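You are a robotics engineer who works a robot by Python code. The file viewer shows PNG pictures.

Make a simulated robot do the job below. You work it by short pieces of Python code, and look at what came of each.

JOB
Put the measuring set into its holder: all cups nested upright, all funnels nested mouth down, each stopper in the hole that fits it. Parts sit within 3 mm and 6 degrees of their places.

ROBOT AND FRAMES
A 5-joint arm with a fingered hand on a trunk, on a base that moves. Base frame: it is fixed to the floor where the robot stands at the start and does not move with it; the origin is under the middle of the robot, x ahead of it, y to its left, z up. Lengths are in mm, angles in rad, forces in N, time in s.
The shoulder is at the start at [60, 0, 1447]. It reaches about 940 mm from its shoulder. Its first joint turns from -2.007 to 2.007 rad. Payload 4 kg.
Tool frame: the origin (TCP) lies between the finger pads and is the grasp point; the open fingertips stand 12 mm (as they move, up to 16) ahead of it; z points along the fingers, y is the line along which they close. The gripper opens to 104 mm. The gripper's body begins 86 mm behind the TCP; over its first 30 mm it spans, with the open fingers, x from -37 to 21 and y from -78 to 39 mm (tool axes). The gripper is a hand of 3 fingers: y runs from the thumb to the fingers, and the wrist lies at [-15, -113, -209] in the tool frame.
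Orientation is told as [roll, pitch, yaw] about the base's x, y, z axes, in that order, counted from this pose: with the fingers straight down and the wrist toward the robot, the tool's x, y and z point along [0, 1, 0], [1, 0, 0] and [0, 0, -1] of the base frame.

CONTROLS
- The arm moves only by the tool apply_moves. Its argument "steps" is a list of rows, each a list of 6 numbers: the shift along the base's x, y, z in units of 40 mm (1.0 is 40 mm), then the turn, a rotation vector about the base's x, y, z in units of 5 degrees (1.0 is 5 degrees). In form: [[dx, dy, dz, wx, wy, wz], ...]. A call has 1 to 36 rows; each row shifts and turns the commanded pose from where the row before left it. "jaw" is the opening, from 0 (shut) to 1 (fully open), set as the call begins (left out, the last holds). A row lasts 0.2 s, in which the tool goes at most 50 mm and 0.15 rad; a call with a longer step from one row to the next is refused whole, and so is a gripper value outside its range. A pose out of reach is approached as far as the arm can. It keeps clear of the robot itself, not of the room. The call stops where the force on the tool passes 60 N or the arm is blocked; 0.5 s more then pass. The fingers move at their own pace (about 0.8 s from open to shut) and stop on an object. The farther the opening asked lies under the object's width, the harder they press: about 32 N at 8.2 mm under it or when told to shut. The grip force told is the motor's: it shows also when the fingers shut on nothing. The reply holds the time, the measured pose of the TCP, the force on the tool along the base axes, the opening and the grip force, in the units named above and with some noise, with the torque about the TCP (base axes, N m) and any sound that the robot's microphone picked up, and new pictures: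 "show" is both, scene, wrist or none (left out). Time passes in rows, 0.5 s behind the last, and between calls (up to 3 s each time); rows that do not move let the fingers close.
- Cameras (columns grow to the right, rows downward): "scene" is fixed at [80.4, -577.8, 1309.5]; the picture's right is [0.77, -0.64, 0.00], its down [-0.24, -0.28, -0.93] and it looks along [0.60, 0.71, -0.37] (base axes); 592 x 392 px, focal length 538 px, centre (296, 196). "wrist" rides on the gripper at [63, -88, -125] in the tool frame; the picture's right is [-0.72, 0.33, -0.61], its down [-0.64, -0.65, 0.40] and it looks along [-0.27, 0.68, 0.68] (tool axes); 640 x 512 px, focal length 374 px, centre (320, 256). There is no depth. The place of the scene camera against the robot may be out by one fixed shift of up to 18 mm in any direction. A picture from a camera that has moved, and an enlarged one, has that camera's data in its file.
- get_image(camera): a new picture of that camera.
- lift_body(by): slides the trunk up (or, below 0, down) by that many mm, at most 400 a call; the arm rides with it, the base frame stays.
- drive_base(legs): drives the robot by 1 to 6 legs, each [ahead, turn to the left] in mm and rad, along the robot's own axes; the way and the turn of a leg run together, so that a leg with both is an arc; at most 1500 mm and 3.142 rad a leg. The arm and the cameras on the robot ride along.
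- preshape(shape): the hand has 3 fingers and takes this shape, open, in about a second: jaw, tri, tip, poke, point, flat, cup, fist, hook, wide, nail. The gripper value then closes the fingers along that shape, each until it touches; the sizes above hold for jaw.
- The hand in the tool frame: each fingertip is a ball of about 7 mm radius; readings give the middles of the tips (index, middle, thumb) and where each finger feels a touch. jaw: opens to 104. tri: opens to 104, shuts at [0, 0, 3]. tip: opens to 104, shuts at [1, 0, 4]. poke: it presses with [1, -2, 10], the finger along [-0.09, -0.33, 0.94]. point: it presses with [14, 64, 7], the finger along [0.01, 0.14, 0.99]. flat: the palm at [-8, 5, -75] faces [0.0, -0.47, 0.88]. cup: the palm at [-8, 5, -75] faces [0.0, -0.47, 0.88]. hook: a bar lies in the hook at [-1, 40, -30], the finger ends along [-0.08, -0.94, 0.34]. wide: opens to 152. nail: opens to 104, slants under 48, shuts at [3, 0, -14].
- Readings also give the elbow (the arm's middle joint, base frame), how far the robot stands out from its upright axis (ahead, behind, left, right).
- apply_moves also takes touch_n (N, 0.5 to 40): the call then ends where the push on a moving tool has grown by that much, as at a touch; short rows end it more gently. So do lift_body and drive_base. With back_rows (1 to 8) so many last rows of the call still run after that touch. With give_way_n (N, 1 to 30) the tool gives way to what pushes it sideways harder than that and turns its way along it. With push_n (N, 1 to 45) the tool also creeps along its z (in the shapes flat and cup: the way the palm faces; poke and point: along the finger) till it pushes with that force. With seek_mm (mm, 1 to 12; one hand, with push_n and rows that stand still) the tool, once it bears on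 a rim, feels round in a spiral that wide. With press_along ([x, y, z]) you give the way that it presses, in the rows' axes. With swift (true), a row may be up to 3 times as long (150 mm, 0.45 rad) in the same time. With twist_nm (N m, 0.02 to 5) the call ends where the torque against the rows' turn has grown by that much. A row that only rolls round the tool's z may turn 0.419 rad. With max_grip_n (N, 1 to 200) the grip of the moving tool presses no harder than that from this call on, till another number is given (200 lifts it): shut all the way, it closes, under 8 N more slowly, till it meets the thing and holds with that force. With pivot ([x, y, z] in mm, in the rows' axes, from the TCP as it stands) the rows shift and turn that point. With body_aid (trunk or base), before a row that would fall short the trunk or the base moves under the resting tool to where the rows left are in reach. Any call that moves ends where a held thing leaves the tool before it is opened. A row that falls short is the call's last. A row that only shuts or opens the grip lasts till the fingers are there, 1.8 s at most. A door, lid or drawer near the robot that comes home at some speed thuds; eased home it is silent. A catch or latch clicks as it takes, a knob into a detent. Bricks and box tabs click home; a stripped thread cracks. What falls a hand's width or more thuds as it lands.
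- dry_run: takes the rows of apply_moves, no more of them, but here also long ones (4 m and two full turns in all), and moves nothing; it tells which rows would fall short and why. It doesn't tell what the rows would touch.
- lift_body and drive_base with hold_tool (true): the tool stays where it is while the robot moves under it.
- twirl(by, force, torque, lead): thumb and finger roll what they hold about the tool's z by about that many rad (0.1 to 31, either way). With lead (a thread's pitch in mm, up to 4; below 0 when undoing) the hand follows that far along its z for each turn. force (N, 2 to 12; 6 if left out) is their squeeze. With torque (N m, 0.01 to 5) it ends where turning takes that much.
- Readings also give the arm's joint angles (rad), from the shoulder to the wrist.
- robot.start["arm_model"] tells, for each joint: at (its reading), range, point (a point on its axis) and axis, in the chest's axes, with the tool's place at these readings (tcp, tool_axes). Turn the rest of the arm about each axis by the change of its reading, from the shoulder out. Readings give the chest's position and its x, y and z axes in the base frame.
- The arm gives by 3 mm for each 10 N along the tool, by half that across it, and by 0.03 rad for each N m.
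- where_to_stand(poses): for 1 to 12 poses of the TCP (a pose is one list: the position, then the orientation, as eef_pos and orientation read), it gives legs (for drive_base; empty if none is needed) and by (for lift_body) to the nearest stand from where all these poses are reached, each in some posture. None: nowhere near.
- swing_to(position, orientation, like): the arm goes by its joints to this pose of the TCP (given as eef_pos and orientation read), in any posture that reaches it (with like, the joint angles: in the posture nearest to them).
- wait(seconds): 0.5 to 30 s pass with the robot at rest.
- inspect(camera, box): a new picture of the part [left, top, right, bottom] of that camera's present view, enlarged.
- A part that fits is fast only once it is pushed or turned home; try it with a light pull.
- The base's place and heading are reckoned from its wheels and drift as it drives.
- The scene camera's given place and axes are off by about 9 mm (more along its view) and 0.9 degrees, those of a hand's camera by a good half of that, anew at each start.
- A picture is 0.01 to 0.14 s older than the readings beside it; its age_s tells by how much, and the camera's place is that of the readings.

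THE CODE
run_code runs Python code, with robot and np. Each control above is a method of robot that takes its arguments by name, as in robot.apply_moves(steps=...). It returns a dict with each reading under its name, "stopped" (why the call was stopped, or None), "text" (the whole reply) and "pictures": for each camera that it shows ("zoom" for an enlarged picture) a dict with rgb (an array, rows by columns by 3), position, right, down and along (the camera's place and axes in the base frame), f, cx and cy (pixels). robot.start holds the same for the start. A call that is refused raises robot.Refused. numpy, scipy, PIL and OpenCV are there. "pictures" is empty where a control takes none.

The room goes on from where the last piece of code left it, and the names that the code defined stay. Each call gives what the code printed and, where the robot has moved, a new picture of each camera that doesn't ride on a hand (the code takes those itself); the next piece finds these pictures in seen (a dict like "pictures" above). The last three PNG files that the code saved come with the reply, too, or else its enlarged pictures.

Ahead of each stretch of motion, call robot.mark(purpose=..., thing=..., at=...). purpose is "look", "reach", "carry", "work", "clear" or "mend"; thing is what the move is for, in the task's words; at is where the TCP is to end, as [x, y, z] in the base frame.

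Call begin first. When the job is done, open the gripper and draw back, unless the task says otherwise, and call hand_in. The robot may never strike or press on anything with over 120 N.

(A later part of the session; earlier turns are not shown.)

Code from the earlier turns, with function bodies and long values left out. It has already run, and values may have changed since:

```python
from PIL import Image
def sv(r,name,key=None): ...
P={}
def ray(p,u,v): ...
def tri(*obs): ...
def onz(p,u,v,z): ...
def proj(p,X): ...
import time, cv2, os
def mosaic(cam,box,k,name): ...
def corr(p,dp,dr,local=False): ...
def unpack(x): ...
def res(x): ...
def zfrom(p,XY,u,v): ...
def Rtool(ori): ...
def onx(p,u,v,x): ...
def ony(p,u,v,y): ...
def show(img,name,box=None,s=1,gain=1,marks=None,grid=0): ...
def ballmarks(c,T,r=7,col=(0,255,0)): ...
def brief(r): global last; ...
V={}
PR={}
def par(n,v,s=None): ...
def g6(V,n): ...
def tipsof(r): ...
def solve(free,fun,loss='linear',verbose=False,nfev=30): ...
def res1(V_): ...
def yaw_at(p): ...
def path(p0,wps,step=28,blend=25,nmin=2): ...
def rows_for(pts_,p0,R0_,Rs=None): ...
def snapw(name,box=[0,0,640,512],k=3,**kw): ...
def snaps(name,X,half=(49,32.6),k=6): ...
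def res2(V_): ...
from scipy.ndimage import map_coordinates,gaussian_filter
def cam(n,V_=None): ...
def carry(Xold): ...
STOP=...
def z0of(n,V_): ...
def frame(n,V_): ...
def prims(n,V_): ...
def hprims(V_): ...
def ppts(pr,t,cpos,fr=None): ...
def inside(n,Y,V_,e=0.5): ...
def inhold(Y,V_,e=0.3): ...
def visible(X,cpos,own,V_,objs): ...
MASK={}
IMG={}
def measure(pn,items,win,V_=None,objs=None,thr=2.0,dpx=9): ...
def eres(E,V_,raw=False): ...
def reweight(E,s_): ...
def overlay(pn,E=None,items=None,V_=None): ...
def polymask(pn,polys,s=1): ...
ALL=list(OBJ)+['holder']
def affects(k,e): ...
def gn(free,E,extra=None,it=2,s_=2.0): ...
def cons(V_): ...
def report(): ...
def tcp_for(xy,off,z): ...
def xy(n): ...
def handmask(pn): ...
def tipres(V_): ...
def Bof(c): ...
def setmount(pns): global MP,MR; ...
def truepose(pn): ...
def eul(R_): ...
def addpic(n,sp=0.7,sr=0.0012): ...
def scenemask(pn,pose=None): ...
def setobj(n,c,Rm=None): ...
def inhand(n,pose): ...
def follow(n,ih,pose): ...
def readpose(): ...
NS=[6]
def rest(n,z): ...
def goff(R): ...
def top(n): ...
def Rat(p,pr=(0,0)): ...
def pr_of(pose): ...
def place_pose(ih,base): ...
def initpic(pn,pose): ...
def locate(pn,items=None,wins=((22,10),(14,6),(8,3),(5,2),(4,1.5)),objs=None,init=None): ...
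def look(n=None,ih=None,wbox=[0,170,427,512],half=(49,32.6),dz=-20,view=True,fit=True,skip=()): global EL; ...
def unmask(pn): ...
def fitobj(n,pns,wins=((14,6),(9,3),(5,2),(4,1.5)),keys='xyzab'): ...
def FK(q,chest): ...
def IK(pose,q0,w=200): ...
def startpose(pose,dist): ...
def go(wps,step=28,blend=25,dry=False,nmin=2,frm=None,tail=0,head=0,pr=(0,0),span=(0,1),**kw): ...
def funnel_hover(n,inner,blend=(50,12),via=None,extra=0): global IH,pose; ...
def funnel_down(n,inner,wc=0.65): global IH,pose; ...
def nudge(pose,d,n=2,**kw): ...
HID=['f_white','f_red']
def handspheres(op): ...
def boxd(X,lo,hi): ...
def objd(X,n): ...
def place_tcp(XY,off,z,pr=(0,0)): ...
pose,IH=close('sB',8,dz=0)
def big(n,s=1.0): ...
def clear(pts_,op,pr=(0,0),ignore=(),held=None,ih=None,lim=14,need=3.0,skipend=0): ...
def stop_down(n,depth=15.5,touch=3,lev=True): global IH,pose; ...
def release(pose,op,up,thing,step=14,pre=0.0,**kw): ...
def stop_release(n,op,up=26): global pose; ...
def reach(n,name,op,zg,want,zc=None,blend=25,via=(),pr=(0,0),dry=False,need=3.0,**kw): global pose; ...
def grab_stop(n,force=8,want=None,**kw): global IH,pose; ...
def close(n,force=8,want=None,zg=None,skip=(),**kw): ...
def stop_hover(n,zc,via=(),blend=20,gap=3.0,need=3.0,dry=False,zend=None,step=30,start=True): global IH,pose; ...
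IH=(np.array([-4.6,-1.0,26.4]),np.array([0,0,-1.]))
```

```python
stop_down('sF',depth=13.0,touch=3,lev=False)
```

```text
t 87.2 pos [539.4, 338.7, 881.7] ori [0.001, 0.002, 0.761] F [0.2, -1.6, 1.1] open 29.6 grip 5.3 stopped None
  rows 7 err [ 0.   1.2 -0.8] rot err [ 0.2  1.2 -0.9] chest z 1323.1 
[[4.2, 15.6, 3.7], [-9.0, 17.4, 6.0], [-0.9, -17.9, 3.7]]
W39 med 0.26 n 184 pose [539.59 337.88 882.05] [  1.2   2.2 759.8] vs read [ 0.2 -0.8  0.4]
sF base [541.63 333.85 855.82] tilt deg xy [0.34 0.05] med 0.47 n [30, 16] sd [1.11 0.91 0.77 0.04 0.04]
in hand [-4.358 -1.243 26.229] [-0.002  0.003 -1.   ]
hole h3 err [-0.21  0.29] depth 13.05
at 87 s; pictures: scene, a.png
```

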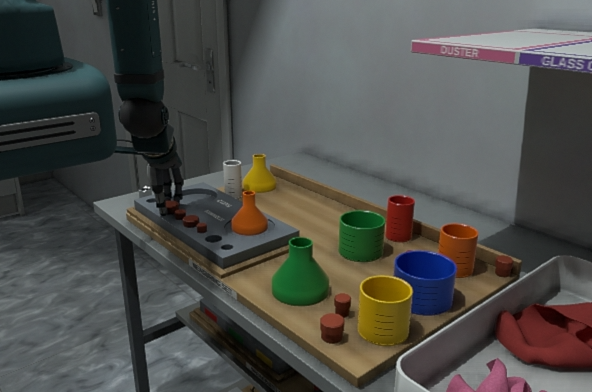

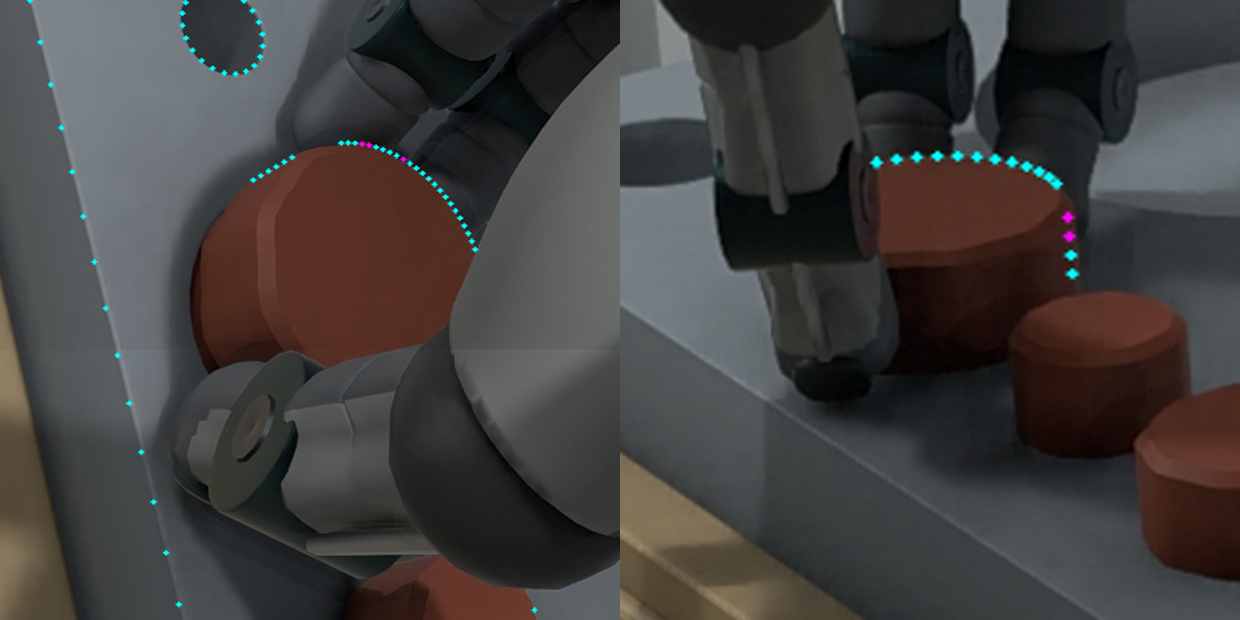

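```python
stop_release('sF',46);Image.open('a.png').save('b.png')
reach('sH','12 mm stopper',30,top('sH')-0.2,(-4.8,-0.3),zc=935,via=[[548,328,960],[660,130,962]],blend=30,step=34)
```

```text
t 89.2 pos [540.2, 338.9, 907.2] ori [0.001, 0.002, 0.761] F [0.0, 0.2, 0.1] open 46.1 grip 0.0 stopped None
W40 med 0.25 n 224 pose [539.97 338.41 907.74] [  1.4   2.3 759.7] vs read [-0.2 -0.5  0.5]
sF base [541.86 333.91 853.16] tilt deg xy [-0.04 -0.14] med 0.56 n [38, 20] sd [0.53 0.43 0.41 0.02 0.02]
in hand [-4.637 -1.595 54.579] [ 0.    -0.005 -1.   ]
hole h3 err [0.03 0.35] depth 15.72 top 882.64
clear {'f_orange': (12.7, 13, [634.0, 175.0, 962.0]), 'c_orange': (1.6, 10, [775.0, -83.0, 873.0])}
Traceback (most recent call last):
  File "code57", line 3, in <module>
    reach('sH','12 mm stopper',30,top('sH')-0.2,(-4.8,-0.3),zc=935,via=[[548,328,960],[660,130,962]],blend=30,step=34)
    ~~~~~^^^^^^^^^^^^^^^^^^^^^^^^^^^^^^^^^^^^^^^^^^^^^^^^^^^^^^^^^^^^^^^^^^^^^^^^^^^^^^^^^^^^^^^^^^^^^^^^^^^^^^^^^^^^^
  File "code44", line 6, in reach
    pts_=path(pose[0],wps,28,blend);clear(pts_,op,pr,ignore=[n],need=need)
                                    ~~~~~^^^^^^^^^^^^^^^^^^^^^^^^^^^^^^^^^
  File "code41", line 19, in clear
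    if best and min(v[0] for v in best.values())<need: raise RuntimeError('too close')
                                                       ^^^^^^^^^^^^^^^^^^^^^^^^^^^^^^^
RuntimeError: too close
at 89 s; pictures: scene, a.png, b.png
```

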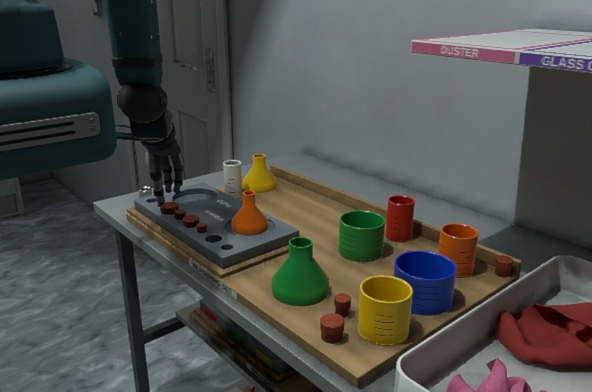

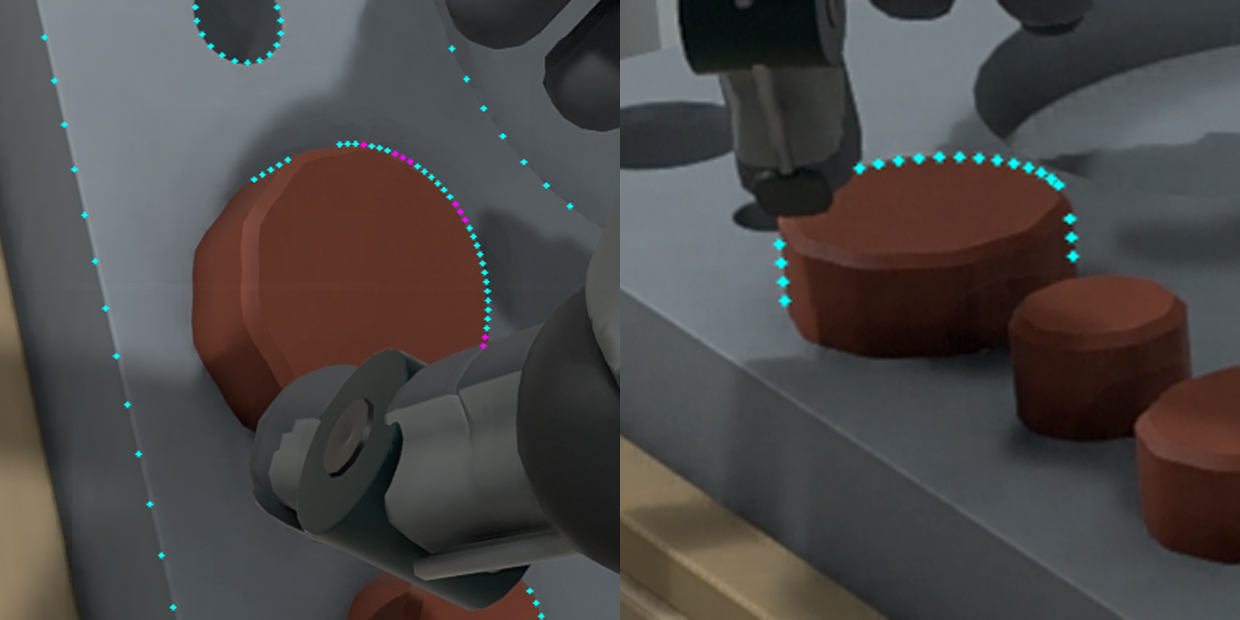

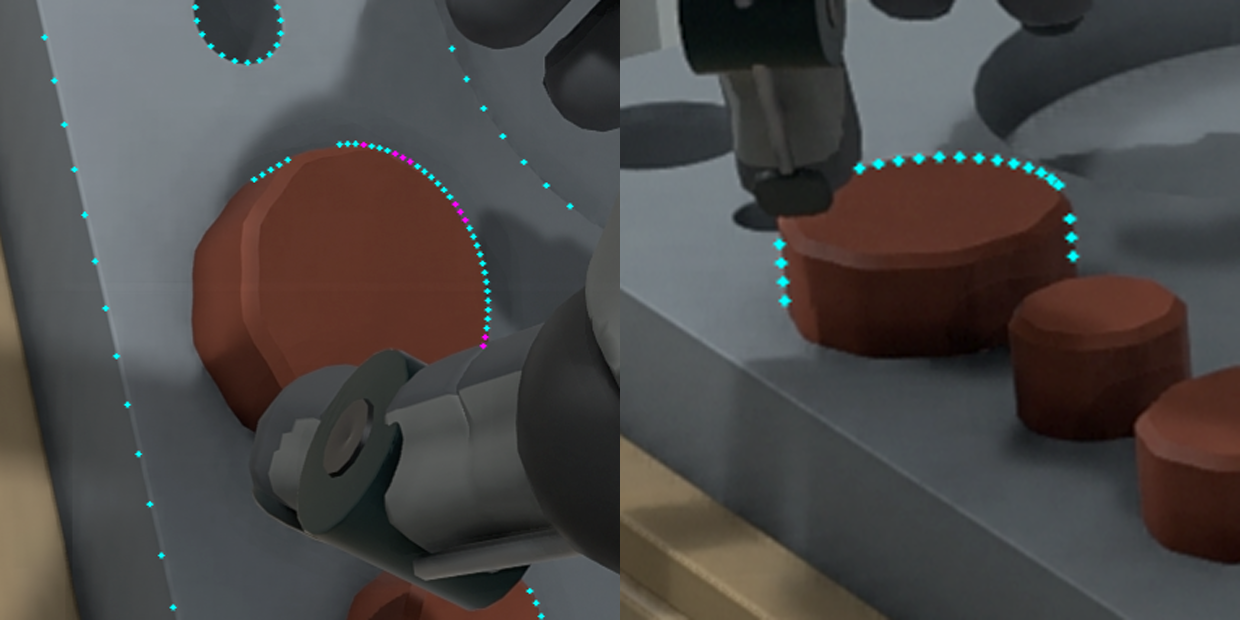

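```python
reach('sH','12 mm stopper',28,top('sH')-0.2,(-4.8,-0.3),zc=935,via=[[548,328,960],[660,130,962]],blend=30,step=34,pr=(0,-0.13),need=6)
```

```text
clear {'f_orange': (12.7, 13, [632.0, 179.0, 962.0]), 'c_orange': (7.9, 10, [774.0, -83.0, 873.0])}
own 40.8
t 93.6 pos [774.2, -82.9, 868.3] ori [-0.08, 0.002, -0.058] F [-0.2, -0.6, 0.1] open 30.8 grip 0.1 stopped None
  rows 20 err [-0.  -0.1 -0.3] rot err [-2.  -1.9  3.9] chest z 1323.1 
W41 med 0.6 n 180 pose [774.02 -83.12 867.46] [-80.7   3.9 -59.6] vs read [-0.2 -0.2 -0.8]
off [-4.5  -0.12  2.75] want (-4.8, -0.3)
at 94 s; pictures: scene, a.png
```

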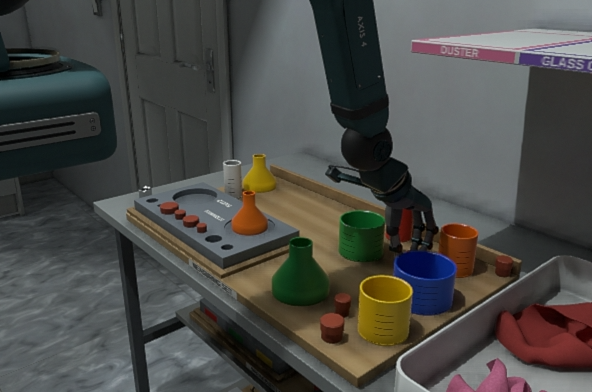

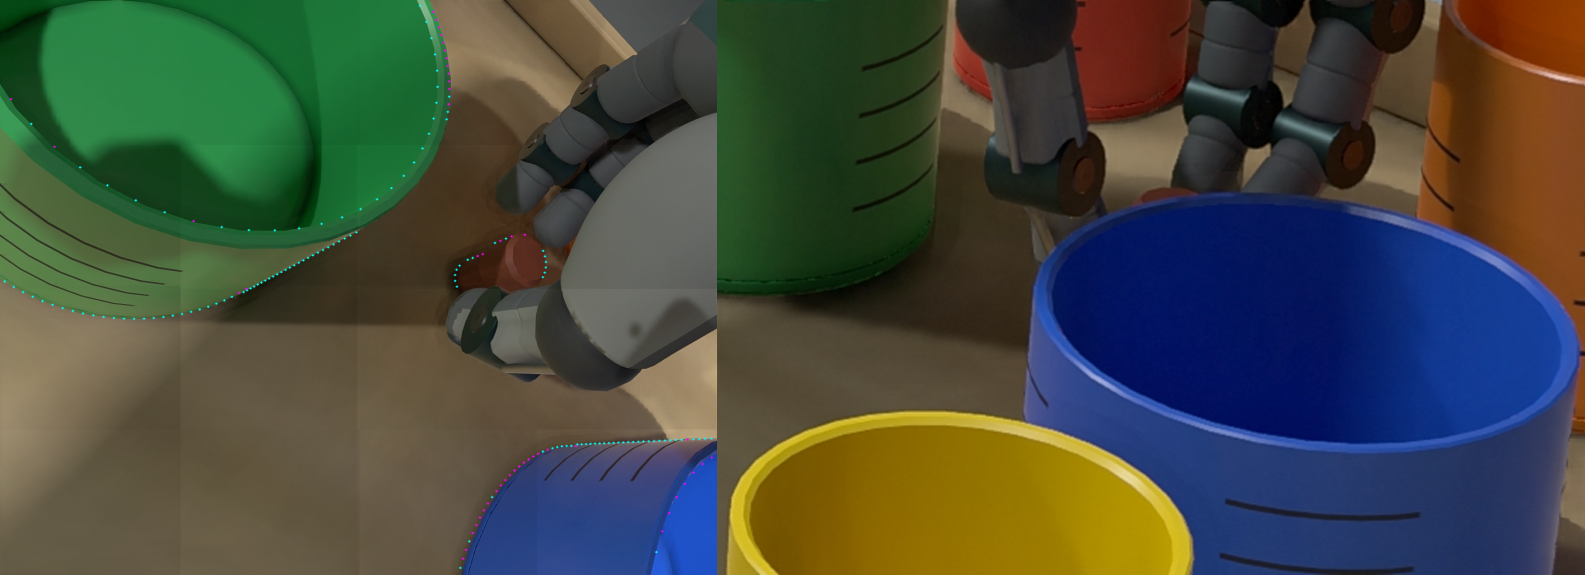

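```python
grab_stop('sH');os.remove('b.png')
```

```text
t 95.1 pos [773.7, -82.8, 868.5] ori [-0.08, 0.0, -0.058] F [0.2, 0.6, 0.3] open 8.7 grip 3.9 stopped None
[[6.4, 5.1, 4.2], [-11.5, 10.5, 3.7], [-0.1, -16.8, 3.0]] touch [None, [-8.9, 4.2, 4.1], [-2.0, -10.2, 2.1]]
W42 med 0.71 n 160 pose [773.67 -83.04 867.65] [-80.8   2.8 -59.6] vs read [-0.  -0.2 -0.8]
sH base [773.65 -88.84 838.09] tilt deg xy [-2.78 -1.65] med 0.64 n [12, 3] sd [0.75 0.6  0.55 0.03 0.04]
in hand [-3.393  0.405 29.932] [-0.112 -0.05  -0.992]
at 95 s; pictures: scene, a.png
```

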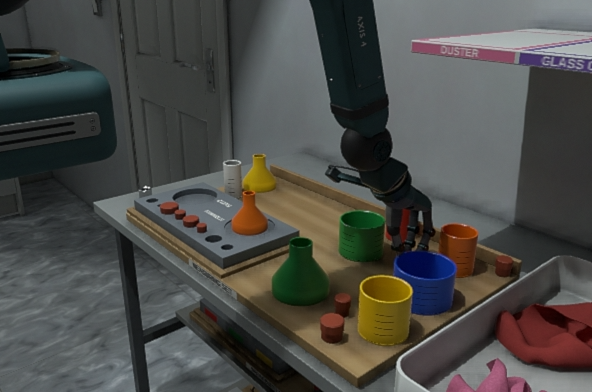

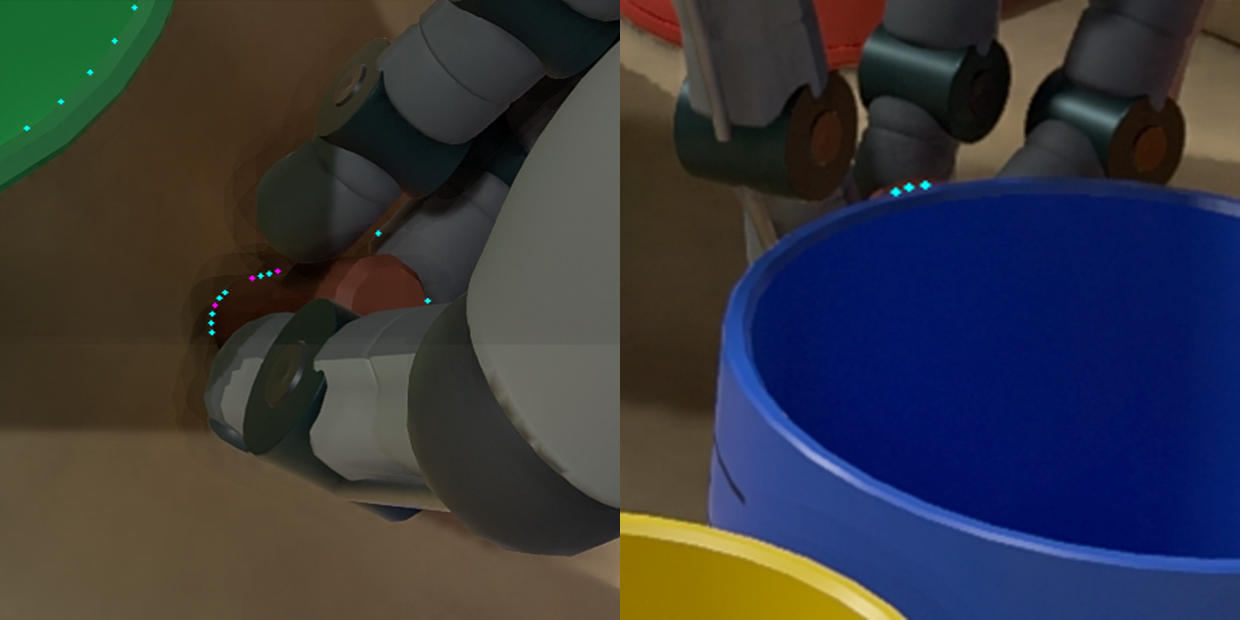

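```python
q=snapw('W42z',[265,290,371.7,375.3],6)
for i in range(6):V[f'W42z_{i}']=V[f'W42_{i}']
show(q['rgb'],'a',s=2,gain=1.8,grid=50)
```

```text
at 95 s; pictures: a.png
```

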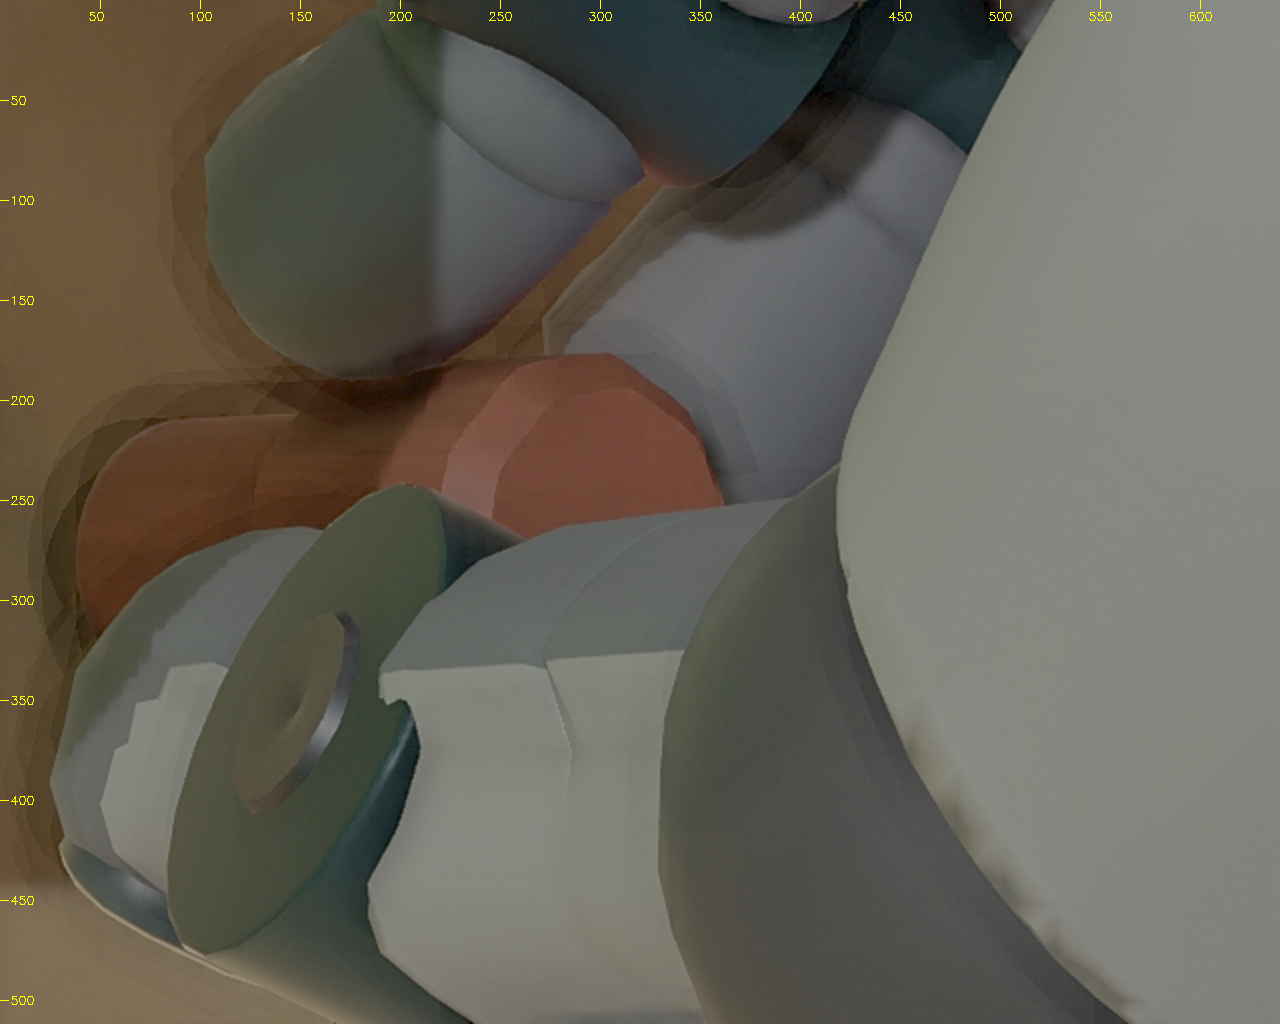

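```python
cz=cam('W42z');T=onz(cz,304,262,869);B=onz(cz,100,277,840);print(T,B)
ax=(T-B)/np.linalg.norm(T-B);setobj('sH',B,ax);PR['sH.z']=(840.1,0.5);PR['sH.a']=(V['sH.a'],0.2);PR['sH.b']=(V['sH.b'],0.2)
handmask('W42z');EL=fitobj('sH',['W42z','S42h'],wins=((16,8),(12,5),(8,3),(6,2)));IH=inhand('sH',pose);print(IH)
show(overlay('W42z',EL),'a',s=1.5)
```

```text
[769.314 -90.189 869.   ] [774.324 -89.153 840.   ]
sH base [773.17 -87.75 840.09] tilt deg xy [-9.1  -3.42] med 0.74 n [38, 0] sd [0.58 0.61 0.5  0.14 0.12]
(array([-2.501, -0.144, 27.859]), array([-0.148, -0.158, -0.976]))
at 95 s; pictures: a.png
```

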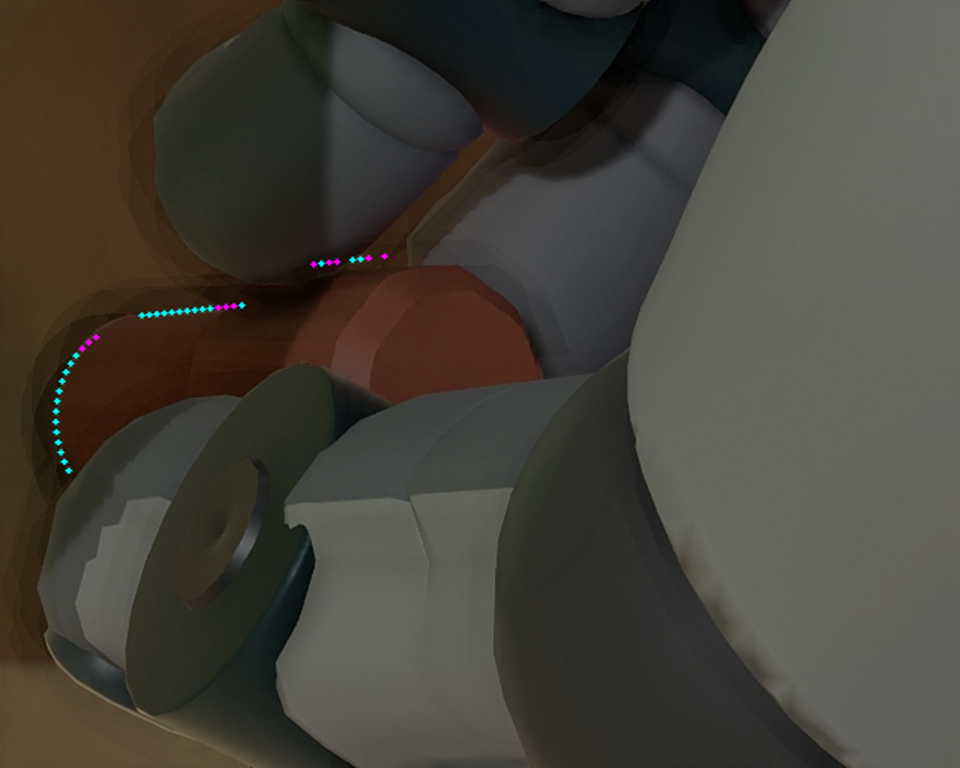

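```python
a_=np.array([-0.11,-0.14,-0.984]);IH=(np.array([-3.0,0.5,27.9]),a_/np.linalg.norm(a_))
print(place_pose(IH,[*xy('h2'),V['ZH']+5]))
def stop_hover(n,zc,via=(),blend=20,gap=3.0,need=3.0,dry=False,zend=None,step=30,start=True):
    global pose,IH
    h=STOP[n][1];t,pr=place_pose(IH,[*xy(h),V['ZH']+gap]);p=pose[0]
    wps=[[p[0],p[1],zc]]+[np.array(v,float) for v in via]+[[t[0],t[1],max(t[2]+14,zend or zc)],t]
    pp=np.vstack([p,path(p,wps,step,blend)]);k=len(pp)//2
    clear(pp[0 if start else 2:k+1],2*V[n+'.R'],pr_of(pose),held=n,ih=IH,need=need);clear(pp[k:],2*V[n+'.R'],pr,held=n,ih=IH,skipend=8,need=need)
    if dry: go(wps,blend=blend,frm=pose,pr=pr,dry=True,step=step);return
    robot.mark(purpose='carry',thing=f'{STOP[n][0]} mm stopper',at=(t-[0,0,16+gap]).round(0).tolist())
    r=go(wps,blend=blend,frm=pose,pr=pr,span=(0.15,0.85),step=step);print(r.get('touch'),r['fingertips'])
    pose=look(n,IH,dz=-15,skip=HID,view=False);big(n);c,Rm=frame(n,V);print('hole',h,xy(h),'err',(c[:2]-xy(h)).round(2),'gap',round(c[2]-V['ZH'],2))
stop_hover('sH',945,via=[[640,190,986]],zend=940,blend=[30,50,24],step=32,gap=5)
```

```text
(array([538.342, 379.861, 901.066]), array([ 0.13 , -0.225]))
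clear {'c_orange': (8.9, 10, [774.0, -83.0, 868.0])}
clear {'holder': (13.0, 26, [538.0, 380.0, 910.0])}
t 99.9 pos [538.8, 378.9, 900.3] ori [-0.115, 0.138, 1.024] F [-0.8, 0.1, 0.6] open 6.3 grip 8.1 stopped None
  rows 22 err [ 0.5 -1.  -0.8] rot err [ 0.2 -4.4  2.5] chest z 1323.1 
[[0.6, 1.5, 4.4], [-8.4, 5.5, 3.8], [-1.9, -9.4, 3.2]] [[4.7, 3.5, 3.0], [-10.7, 9.4, 5.3], [0.2, -14.1, 2.4]]
W43 med 0.5 n 194 pose [538.65 379.07 899.98] [-113.5  138.6 1021.3] vs read [-0.2  0.2 -0.3]
sH base [540.11 369.7  873.87] tilt deg xy [6.52 3.49] med 1.05 n [19, 19] sd [0.53 0.42 0.48 0.02 0.03]
in hand [-3.059 -3.543 27.371] [-0.178 -0.027 -0.984]
hole h2 [541.787 373.839] err [-1.67 -4.14] gap 5.0
at 100 s; pictures: scene, a.png
```

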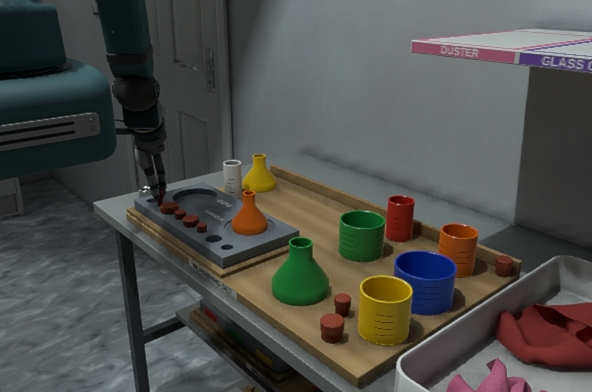

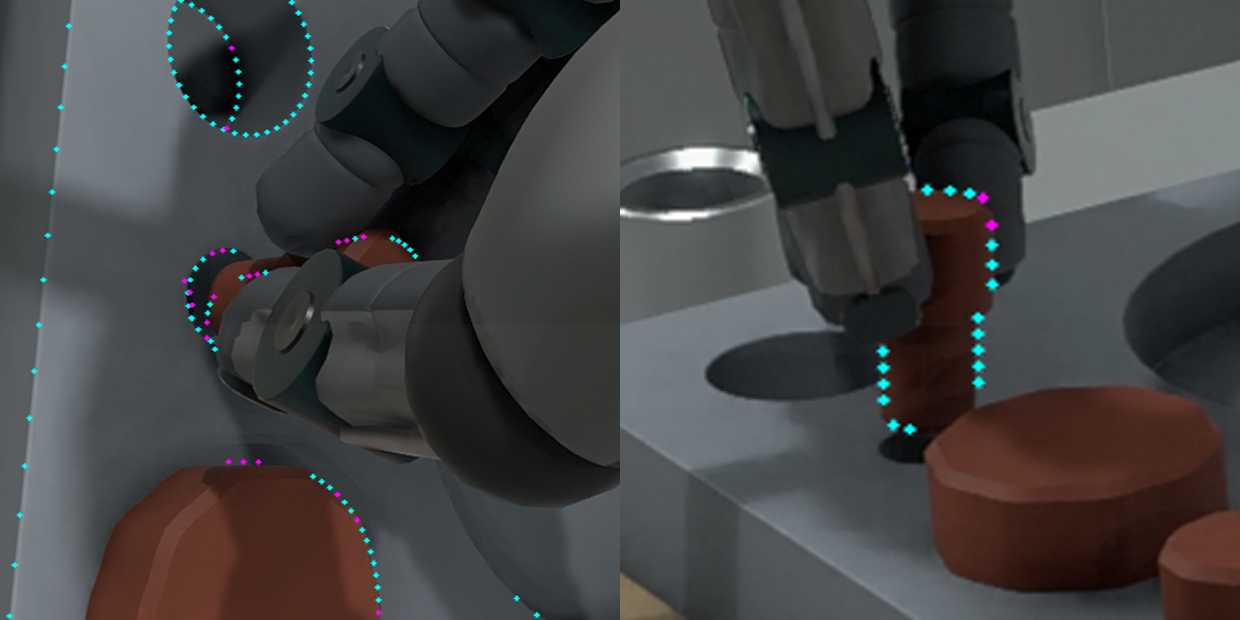

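```python
def redness(rgb):
    f=gaussian_filter(rgb.astype(np.float32),(0.8,0.8,0));return (f[...,0]-f[...,1])/(f[...,0]+f[...,1]+6)
def stopfit(n,pns,wins=((30,12),(20,8),(12,4),(8,3),(6,2))):
    global EL
    for pn in pns:
        rd=redness(P[pn]['rgb']);m=rd>0.2
        IMG[pn]=np.repeat((np.clip(rd,0.03,0.33)*300)[...,None],3,-1);P[pn]['um']=1
        MASK[pn]=MASK[pn]&~(cv2.dilate(m.astype(np.uint8),np.ones((7,7),np.uint8))>0)
    for win,s_ in wins:
        EL=sum([measure(pn,[n],max(3,win*(0.5 if P[pn]['cam']=='scene' else 1)),dpx=6,thr=6) for pn in pns],[]);m,sd=gn([f'{n}.{k}' for k in 'xyzab'],EL,None,2,s_)
    c,Rm=frame(n,V);print(n,'base',c.round(2),'tilt deg xy',np.degrees(Rm[:2,2]).round(2),'med',round(m,2),'sd',np.array([sd[f'{n}.{k}'] for k in 'xyzab']).round(2))
def zoomw(w):
    q=snapw(w+'z',[265,290,371.7,375.3],6)
    for i in range(6):V[f'{w}z_{i}']=V[f'{w}_{i}']
    handmask(w+'z');return w+'z'
wz=zoomw('W43');follow('sH',IH,pose);PR['sH.a']=(0,0.2);PR['sH.b']=(0,0.2)
stopfit('sH',[wz,'S43h']);print(inhand('sH',pose))
a=show(overlay(wz,EL),None,s=1.3,gain=1.3);b=show(overlay('S43h',EL),None,box=[220,90,390,300],s=a.shape[0]/210,gain=1.3)
Image.fromarray(np.hstack([a[:660],b[:660]])).save('a.png')
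```

```text
sH base [540.77 372.26 872.69] tilt deg xy [ 6.28 -0.03] med 0.7 sd [0.26 0.12 0.37 0.01 0.01]
(array([-2.198, -0.885, 28.099]), array([-0.206, -0.081, -0.975]))
at 100 s; pictures: a.png
```

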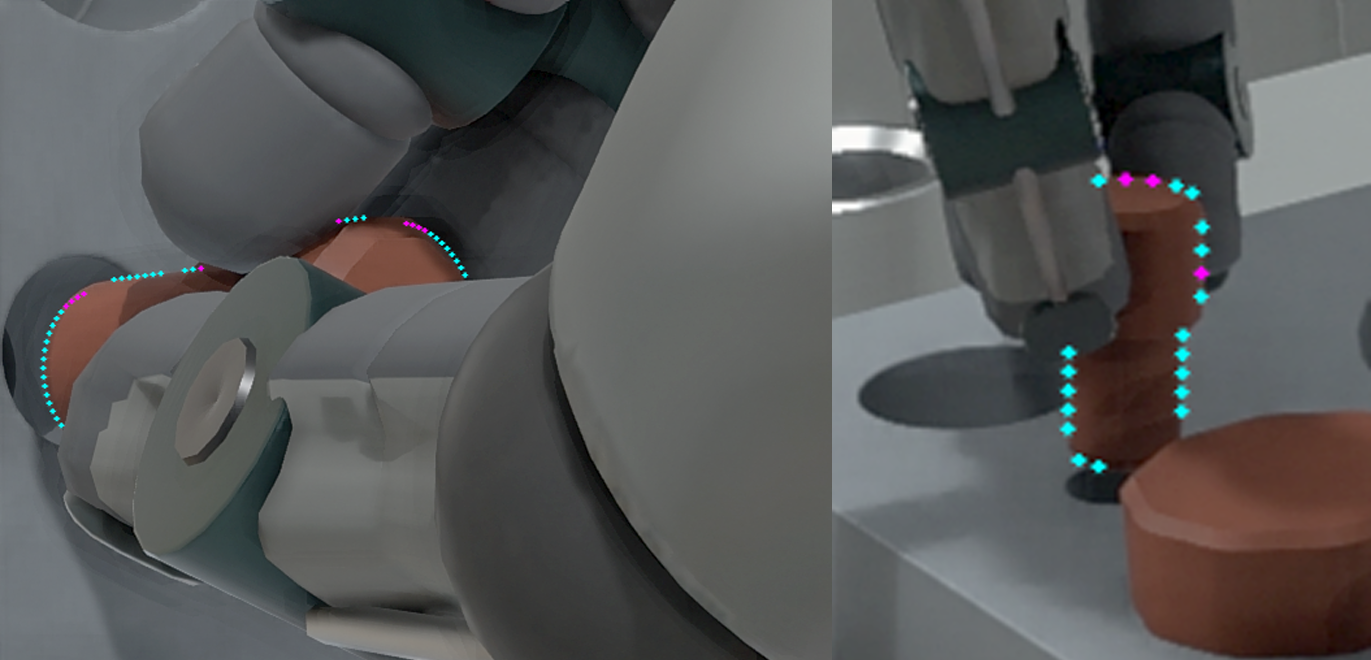

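```python
def stoplook(n,ih,dz=-15):
    global pose
    pose=look(n,ih,dz=dz,skip=HID,view=False,fit=False);w=f'W{NS[0]}';s_=f'S{NS[0]}h';wz=zoomw(w)
    if ih is not None: follow(n,ih,pose)
    stopfit(n,[wz,s_],wins=((20,8),(12,4),(8,3),(6,2)));print('in hand',inhand(n,pose))
    u=proj(cam(s_),frame(n,V)[0]+[0,0,15]).astype(int)
    a=show(overlay(wz,EL),None,s=1.2,gain=1.3);b=show(overlay(s_,EL),None,box=[u[0]-100,u[1]-105,u[0]+100,u[1]+105],s=a.shape[0]/210,gain=1.3);hh=min(len(a),len(b))
    Image.fromarray(np.hstack([a[:hh],b[:hh]])).save('a.png');h=STOP[n][1];c=frame(n,V)[0];print('hole',h,'err',(c[:2]-xy(h)).round(2),'gap',round(c[2]-V['ZH'],2))
IH=inhand('sH',pose);t,pr=place_pose(IH,[*xy('h2'),V['ZH']+2.2]);print(t,pr)
clear([t,t-[0,0,14]],14,pr,ignore=['sH'],need=1)
go([t],step=100,nmin=3,frm=pose,pr=pr)
stoplook('sH',IH)
```

```text
[535.766 379.867 897.953] [ 0.05  -0.375]
clear {'sF': (7.5, 12, [536.0, 380.0, 884.0]), 'holder': (-0.3, 1, [536.0, 380.0, 884.0])}
Traceback (most recent call last):
  File "code64", line 11, in <module>
    clear([t,t-[0,0,14]],14,pr,ignore=['sH'],need=1)
    ~~~~~^^^^^^^^^^^^^^^^^^^^^^^^^^^^^^^^^^^^^^^^^^^
  File "code41", line 19, in clear
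    if best and min(v[0] for v in best.values())<need: raise RuntimeError('too close')
                                                       ^^^^^^^^^^^^^^^^^^^^^^^^^^^^^^^
RuntimeError: too close
at 100 s; pictures: none, as the robot has not moved
```

```python
go([t],step=100,nmin=3,frm=pose,pr=pr)
stoplook('sH',IH)
```

```text
t 101.0 pos [536.3, 379.9, 897.8] ori [-0.21, 0.084, 1.155] F [-0.4, 0.9, -0.4] open 6.5 grip 7.9 stopped None
  rows 3 err [ 0.5  0.  -0.2] rot err [-3.5 -1.   1. ] chest z 1323.1 
W44 med 0.48 n 199 pose [536.82 379.74 897.65] [-208.9   84.  1153.5] vs read [ 0.5 -0.2 -0.1]
sH base [542.88 373.52 870.75] tilt deg xy [0.08 0.34] med 0.73 sd [0.34 0.17 0.43 0.01 0.01]
in hand (array([-2.272, -0.956, 28.159]), array([-0.206, -0.078, -0.975]))
hole h2 err [ 1.09 -0.32] gap 1.88
at 101 s; pictures: scene, a.png
```

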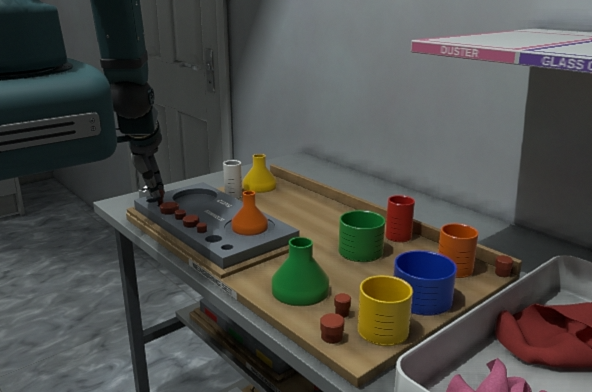

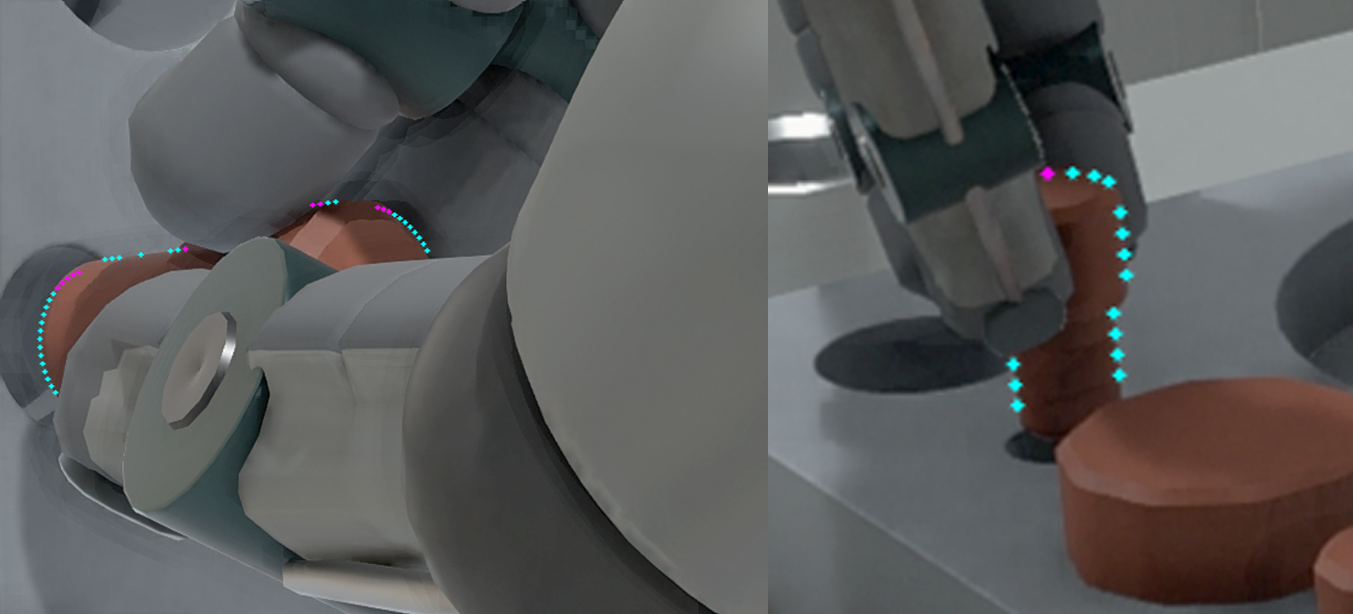

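```python
def stop_down(n,depth=15.5,touch=3,lev=True):
    global pose,IH
    h=STOP[n][1];IH=inhand(n,pose);c,Rm=frame(n,V)
    if lev and np.hypot(*Rm[:2,2])>np.radians(1.8): t,pr=place_pose(IH,[*xy(h),V['ZH']-depth])
    else: pr=None;t=pose[0]+np.r_[xy(h)-c[:2],V['ZH']-depth-c[2]]
    gap=c[2]-V['ZH'];wps=([[t[0],t[1],pose[0][2]-0.3*gap]] if gap>0.5 else [])+[t]
    r=go(wps,step=3.5,blend=1,frm=pose,pr=pr,span=(0,0.2),touch_n=touch);print(r.get('touch'))
    stoplook(n,IH,dz=-10)
stop_down('sH',depth=11.5,touch=2.5,lev=False)
```

```text
t 102.7 pos [535.2, 380.1, 882.9] ori [-0.205, 0.083, 1.155] F [0.2, 0.1, -1.2] open 6.5 grip 7.7 stopped None
  rows 7 err [-0.5  0.  -1.4] rot err [0.6 2.3 0.2] chest z 1323.0 
[[0.7, 0.7, 4.0], [-8.4, 5.4, 4.3], [-2.4, -8.6, 3.1]]
W45 med 0.47 n 147 pose [535.26 380.21 882.51] [-205.8   83.2 1154.1] vs read [ 0.1  0.1 -0.4]
sH base [541.29 371.65 856.27] tilt deg xy [-0.54  4.77] med 0.58 sd [1.55 0.71 0.61 0.03 0.06]
in hand (array([-3.346, -3.188, 27.871]), array([-0.163, -0.011, -0.987]))
hole h2 err [-0.5  -2.18] gap -12.61
at 103 s; pictures: scene, a.png
```

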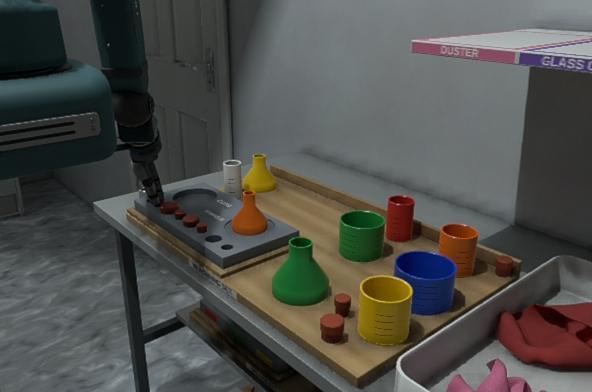

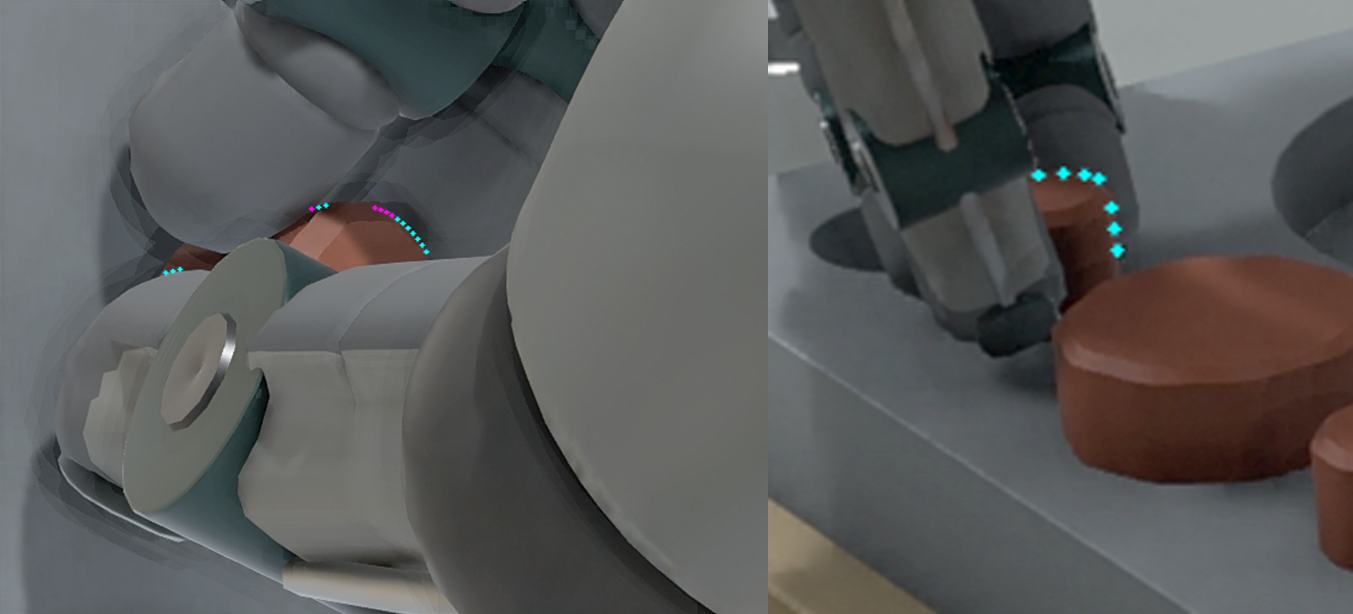

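```python
def stop_release(n,op,up=26,pre=0.8):
    global pose
    h=STOP[n][1];release(pose,op,up,f'{STOP[n][0]} mm stopper',pre=pre);setobj(n,[*xy(h),V['ZH']-15.5])
    PR[n+'.a']=PR[n+'.b']=(0,0.02)
    pose=look(n,dz=-28,skip=HID,view=False);big(n);c,Rm=frame(n,V);print('hole',h,'err',(c[:2]-xy(h)).round(2),'depth',round(V['ZH']-c[2],2),'top',round(top(n),2))
stop_release('sH',24,pre=1.4)
```

```text
t 104.6 pos [535.3, 378.9, 909.6] ori [-0.207, 0.083, 1.155] F [0.7, -1.2, 0.9] open 24.4 grip 0.0 stopped None
W46 med 0.47 n 199 pose [535.34 379.89 908.9 ] [-206.4   83.4 1153.8] vs read [ 0.   1.  -0.7]
sH base [541.44 373.48 853.39] tilt deg xy [-0.04  0.01] med 0.3 n [18, 13] sd [0.57 0.47 0.4  0.02 0.02]
in hand [ 3.4    1.24  56.095] [-0.204 -0.083 -0.976]
hole h2 err [-0.35 -0.36] depth 15.48 top 882.88
at 105 s; pictures: scene, a.png
```

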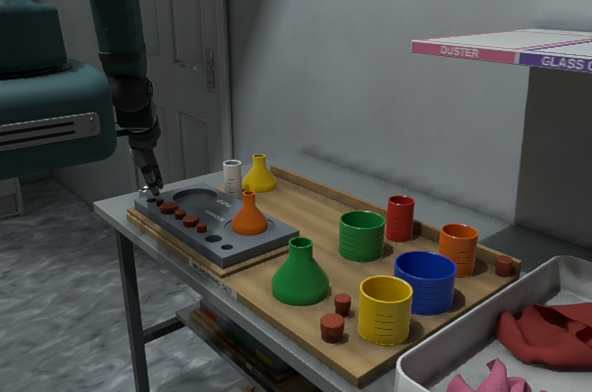

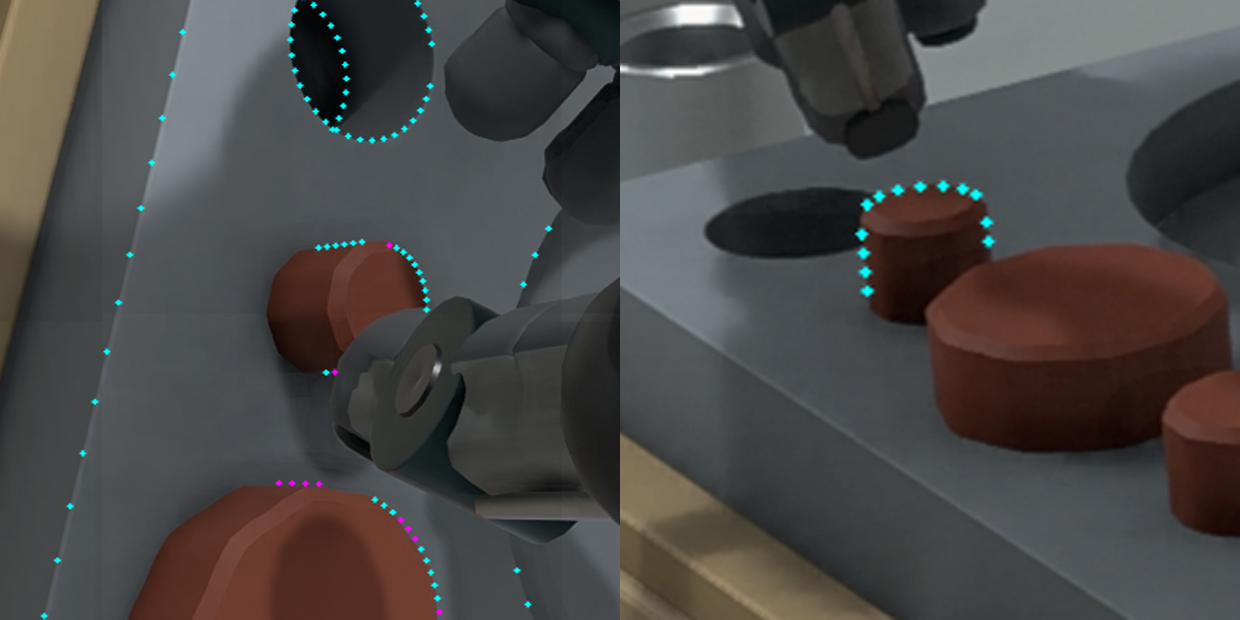

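```python
def look(n=None,ih=None,wbox=[0,170,427,512],half=(49,32.6),dz=-20,view=True,fit=True,skip=()):
    NS[0]+=1;w,s_=f'W{NS[0]}',f'S{NS[0]}h'
    snapw(w,wbox);snaps(s_,np.array(last['eef_pos'])+[0,0,dz],half)
    if ih is not None: follow(n,ih,readpose())
    pose,E_=locate(w,[k for k in ALL if k!=n and k not in skip]);scenemask(s_,pose)
    if n and fit:
        if ih is not None: follow(n,ih,pose)
        E_=E_+fitobj(n,[w,s_],wins=((24,10),(14,6),(9,3),(5,2),(4,1.5)));print('in hand',*[a.round(3) for a in inhand(n,pose)])
    global EL;EL=E_
    if view:
        a=overlay(w,E_);a=show(a,None,s=0.56);b=overlay(s_,E_);b=show(b,None,s=a.shape[0]/b.shape[0]);hh=min(a.shape[0],b.shape[0])
        Image.fromarray(np.hstack([a[:hh],b[:hh]])).save('a.png')
    return pose
def reach(n,name,op,zg,want,zc=None,blend=25,via=(),pr=(0,0),dry=False,need=3.0,half=(49,32.6),span=(0,0.7),**kw):
    global pose
    g=place_tcp(xy(n),want,zg,pr);zc=pose[0][2] if zc is None else zc
    wps=[np.array(v,float) for v in via]+[[g[0],g[1],zc],g]
    pts_=path(pose[0],wps,kw.get('step',28),blend);clear(pts_,op,pr,ignore=[n],need=need)
    far=[p for p in np.vstack([np.linspace(a,b,6) for a,b in zip(pts_[:-1],pts_[1:])]) if np.hypot(*(p[:2]-g[:2]))>1.5]
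    dm=min((objd(p+handspheres(op)[:,:3]@Rat(p,pr).T,n)-handspheres(op)[:,3]).min() for p in far);print('own',round(dm,1))
    if dm<0.5: raise RuntimeError('own')
    if dry: go(wps,frm=pose,blend=blend,pr=pr,dry=True);return
    robot.mark(purpose='reach',thing=name,at=g.round(0).tolist())
    go(wps,frm=pose,blend=blend,jaw=min(1,op/104),pr=pr,span=span,**kw)
    pose=look(skip=HID,half=half);c=np.r_[xy(n),zg-3.5];print('off',(pose[1].T@(c-pose[0])).round(2),'want',want)
reach('c_blue','blue cup',104,top('c_blue')-5,(-3,0.3),zc=950,via=[[548,360,962],[655,0,964]],blend=[28,40,30],step=34,need=6,half=(60,45))
```

```text
clear {}
own 18.3
t 109.4 pos [706.8, -166.1, 895.7] ori [-0.001, -0.002, -0.35] F [0.2, 0.8, 0.7] open 96.5 grip 0.1 stopped None
  rows 22 err [-0.1 -3.2 -0.1] rot err [-1.6 -1.5 -2.9] chest z 1323.1 
W47 med 0.54 n 211 pose [ 706.61 -164.76  895.78] [   0.3    0.5 -349.7] vs read [-0.2  1.3  0.1]
off [-1.19 -0.06  3.49] want (-3, 0.3)
at 113 s; pictures: scene, a.png
```

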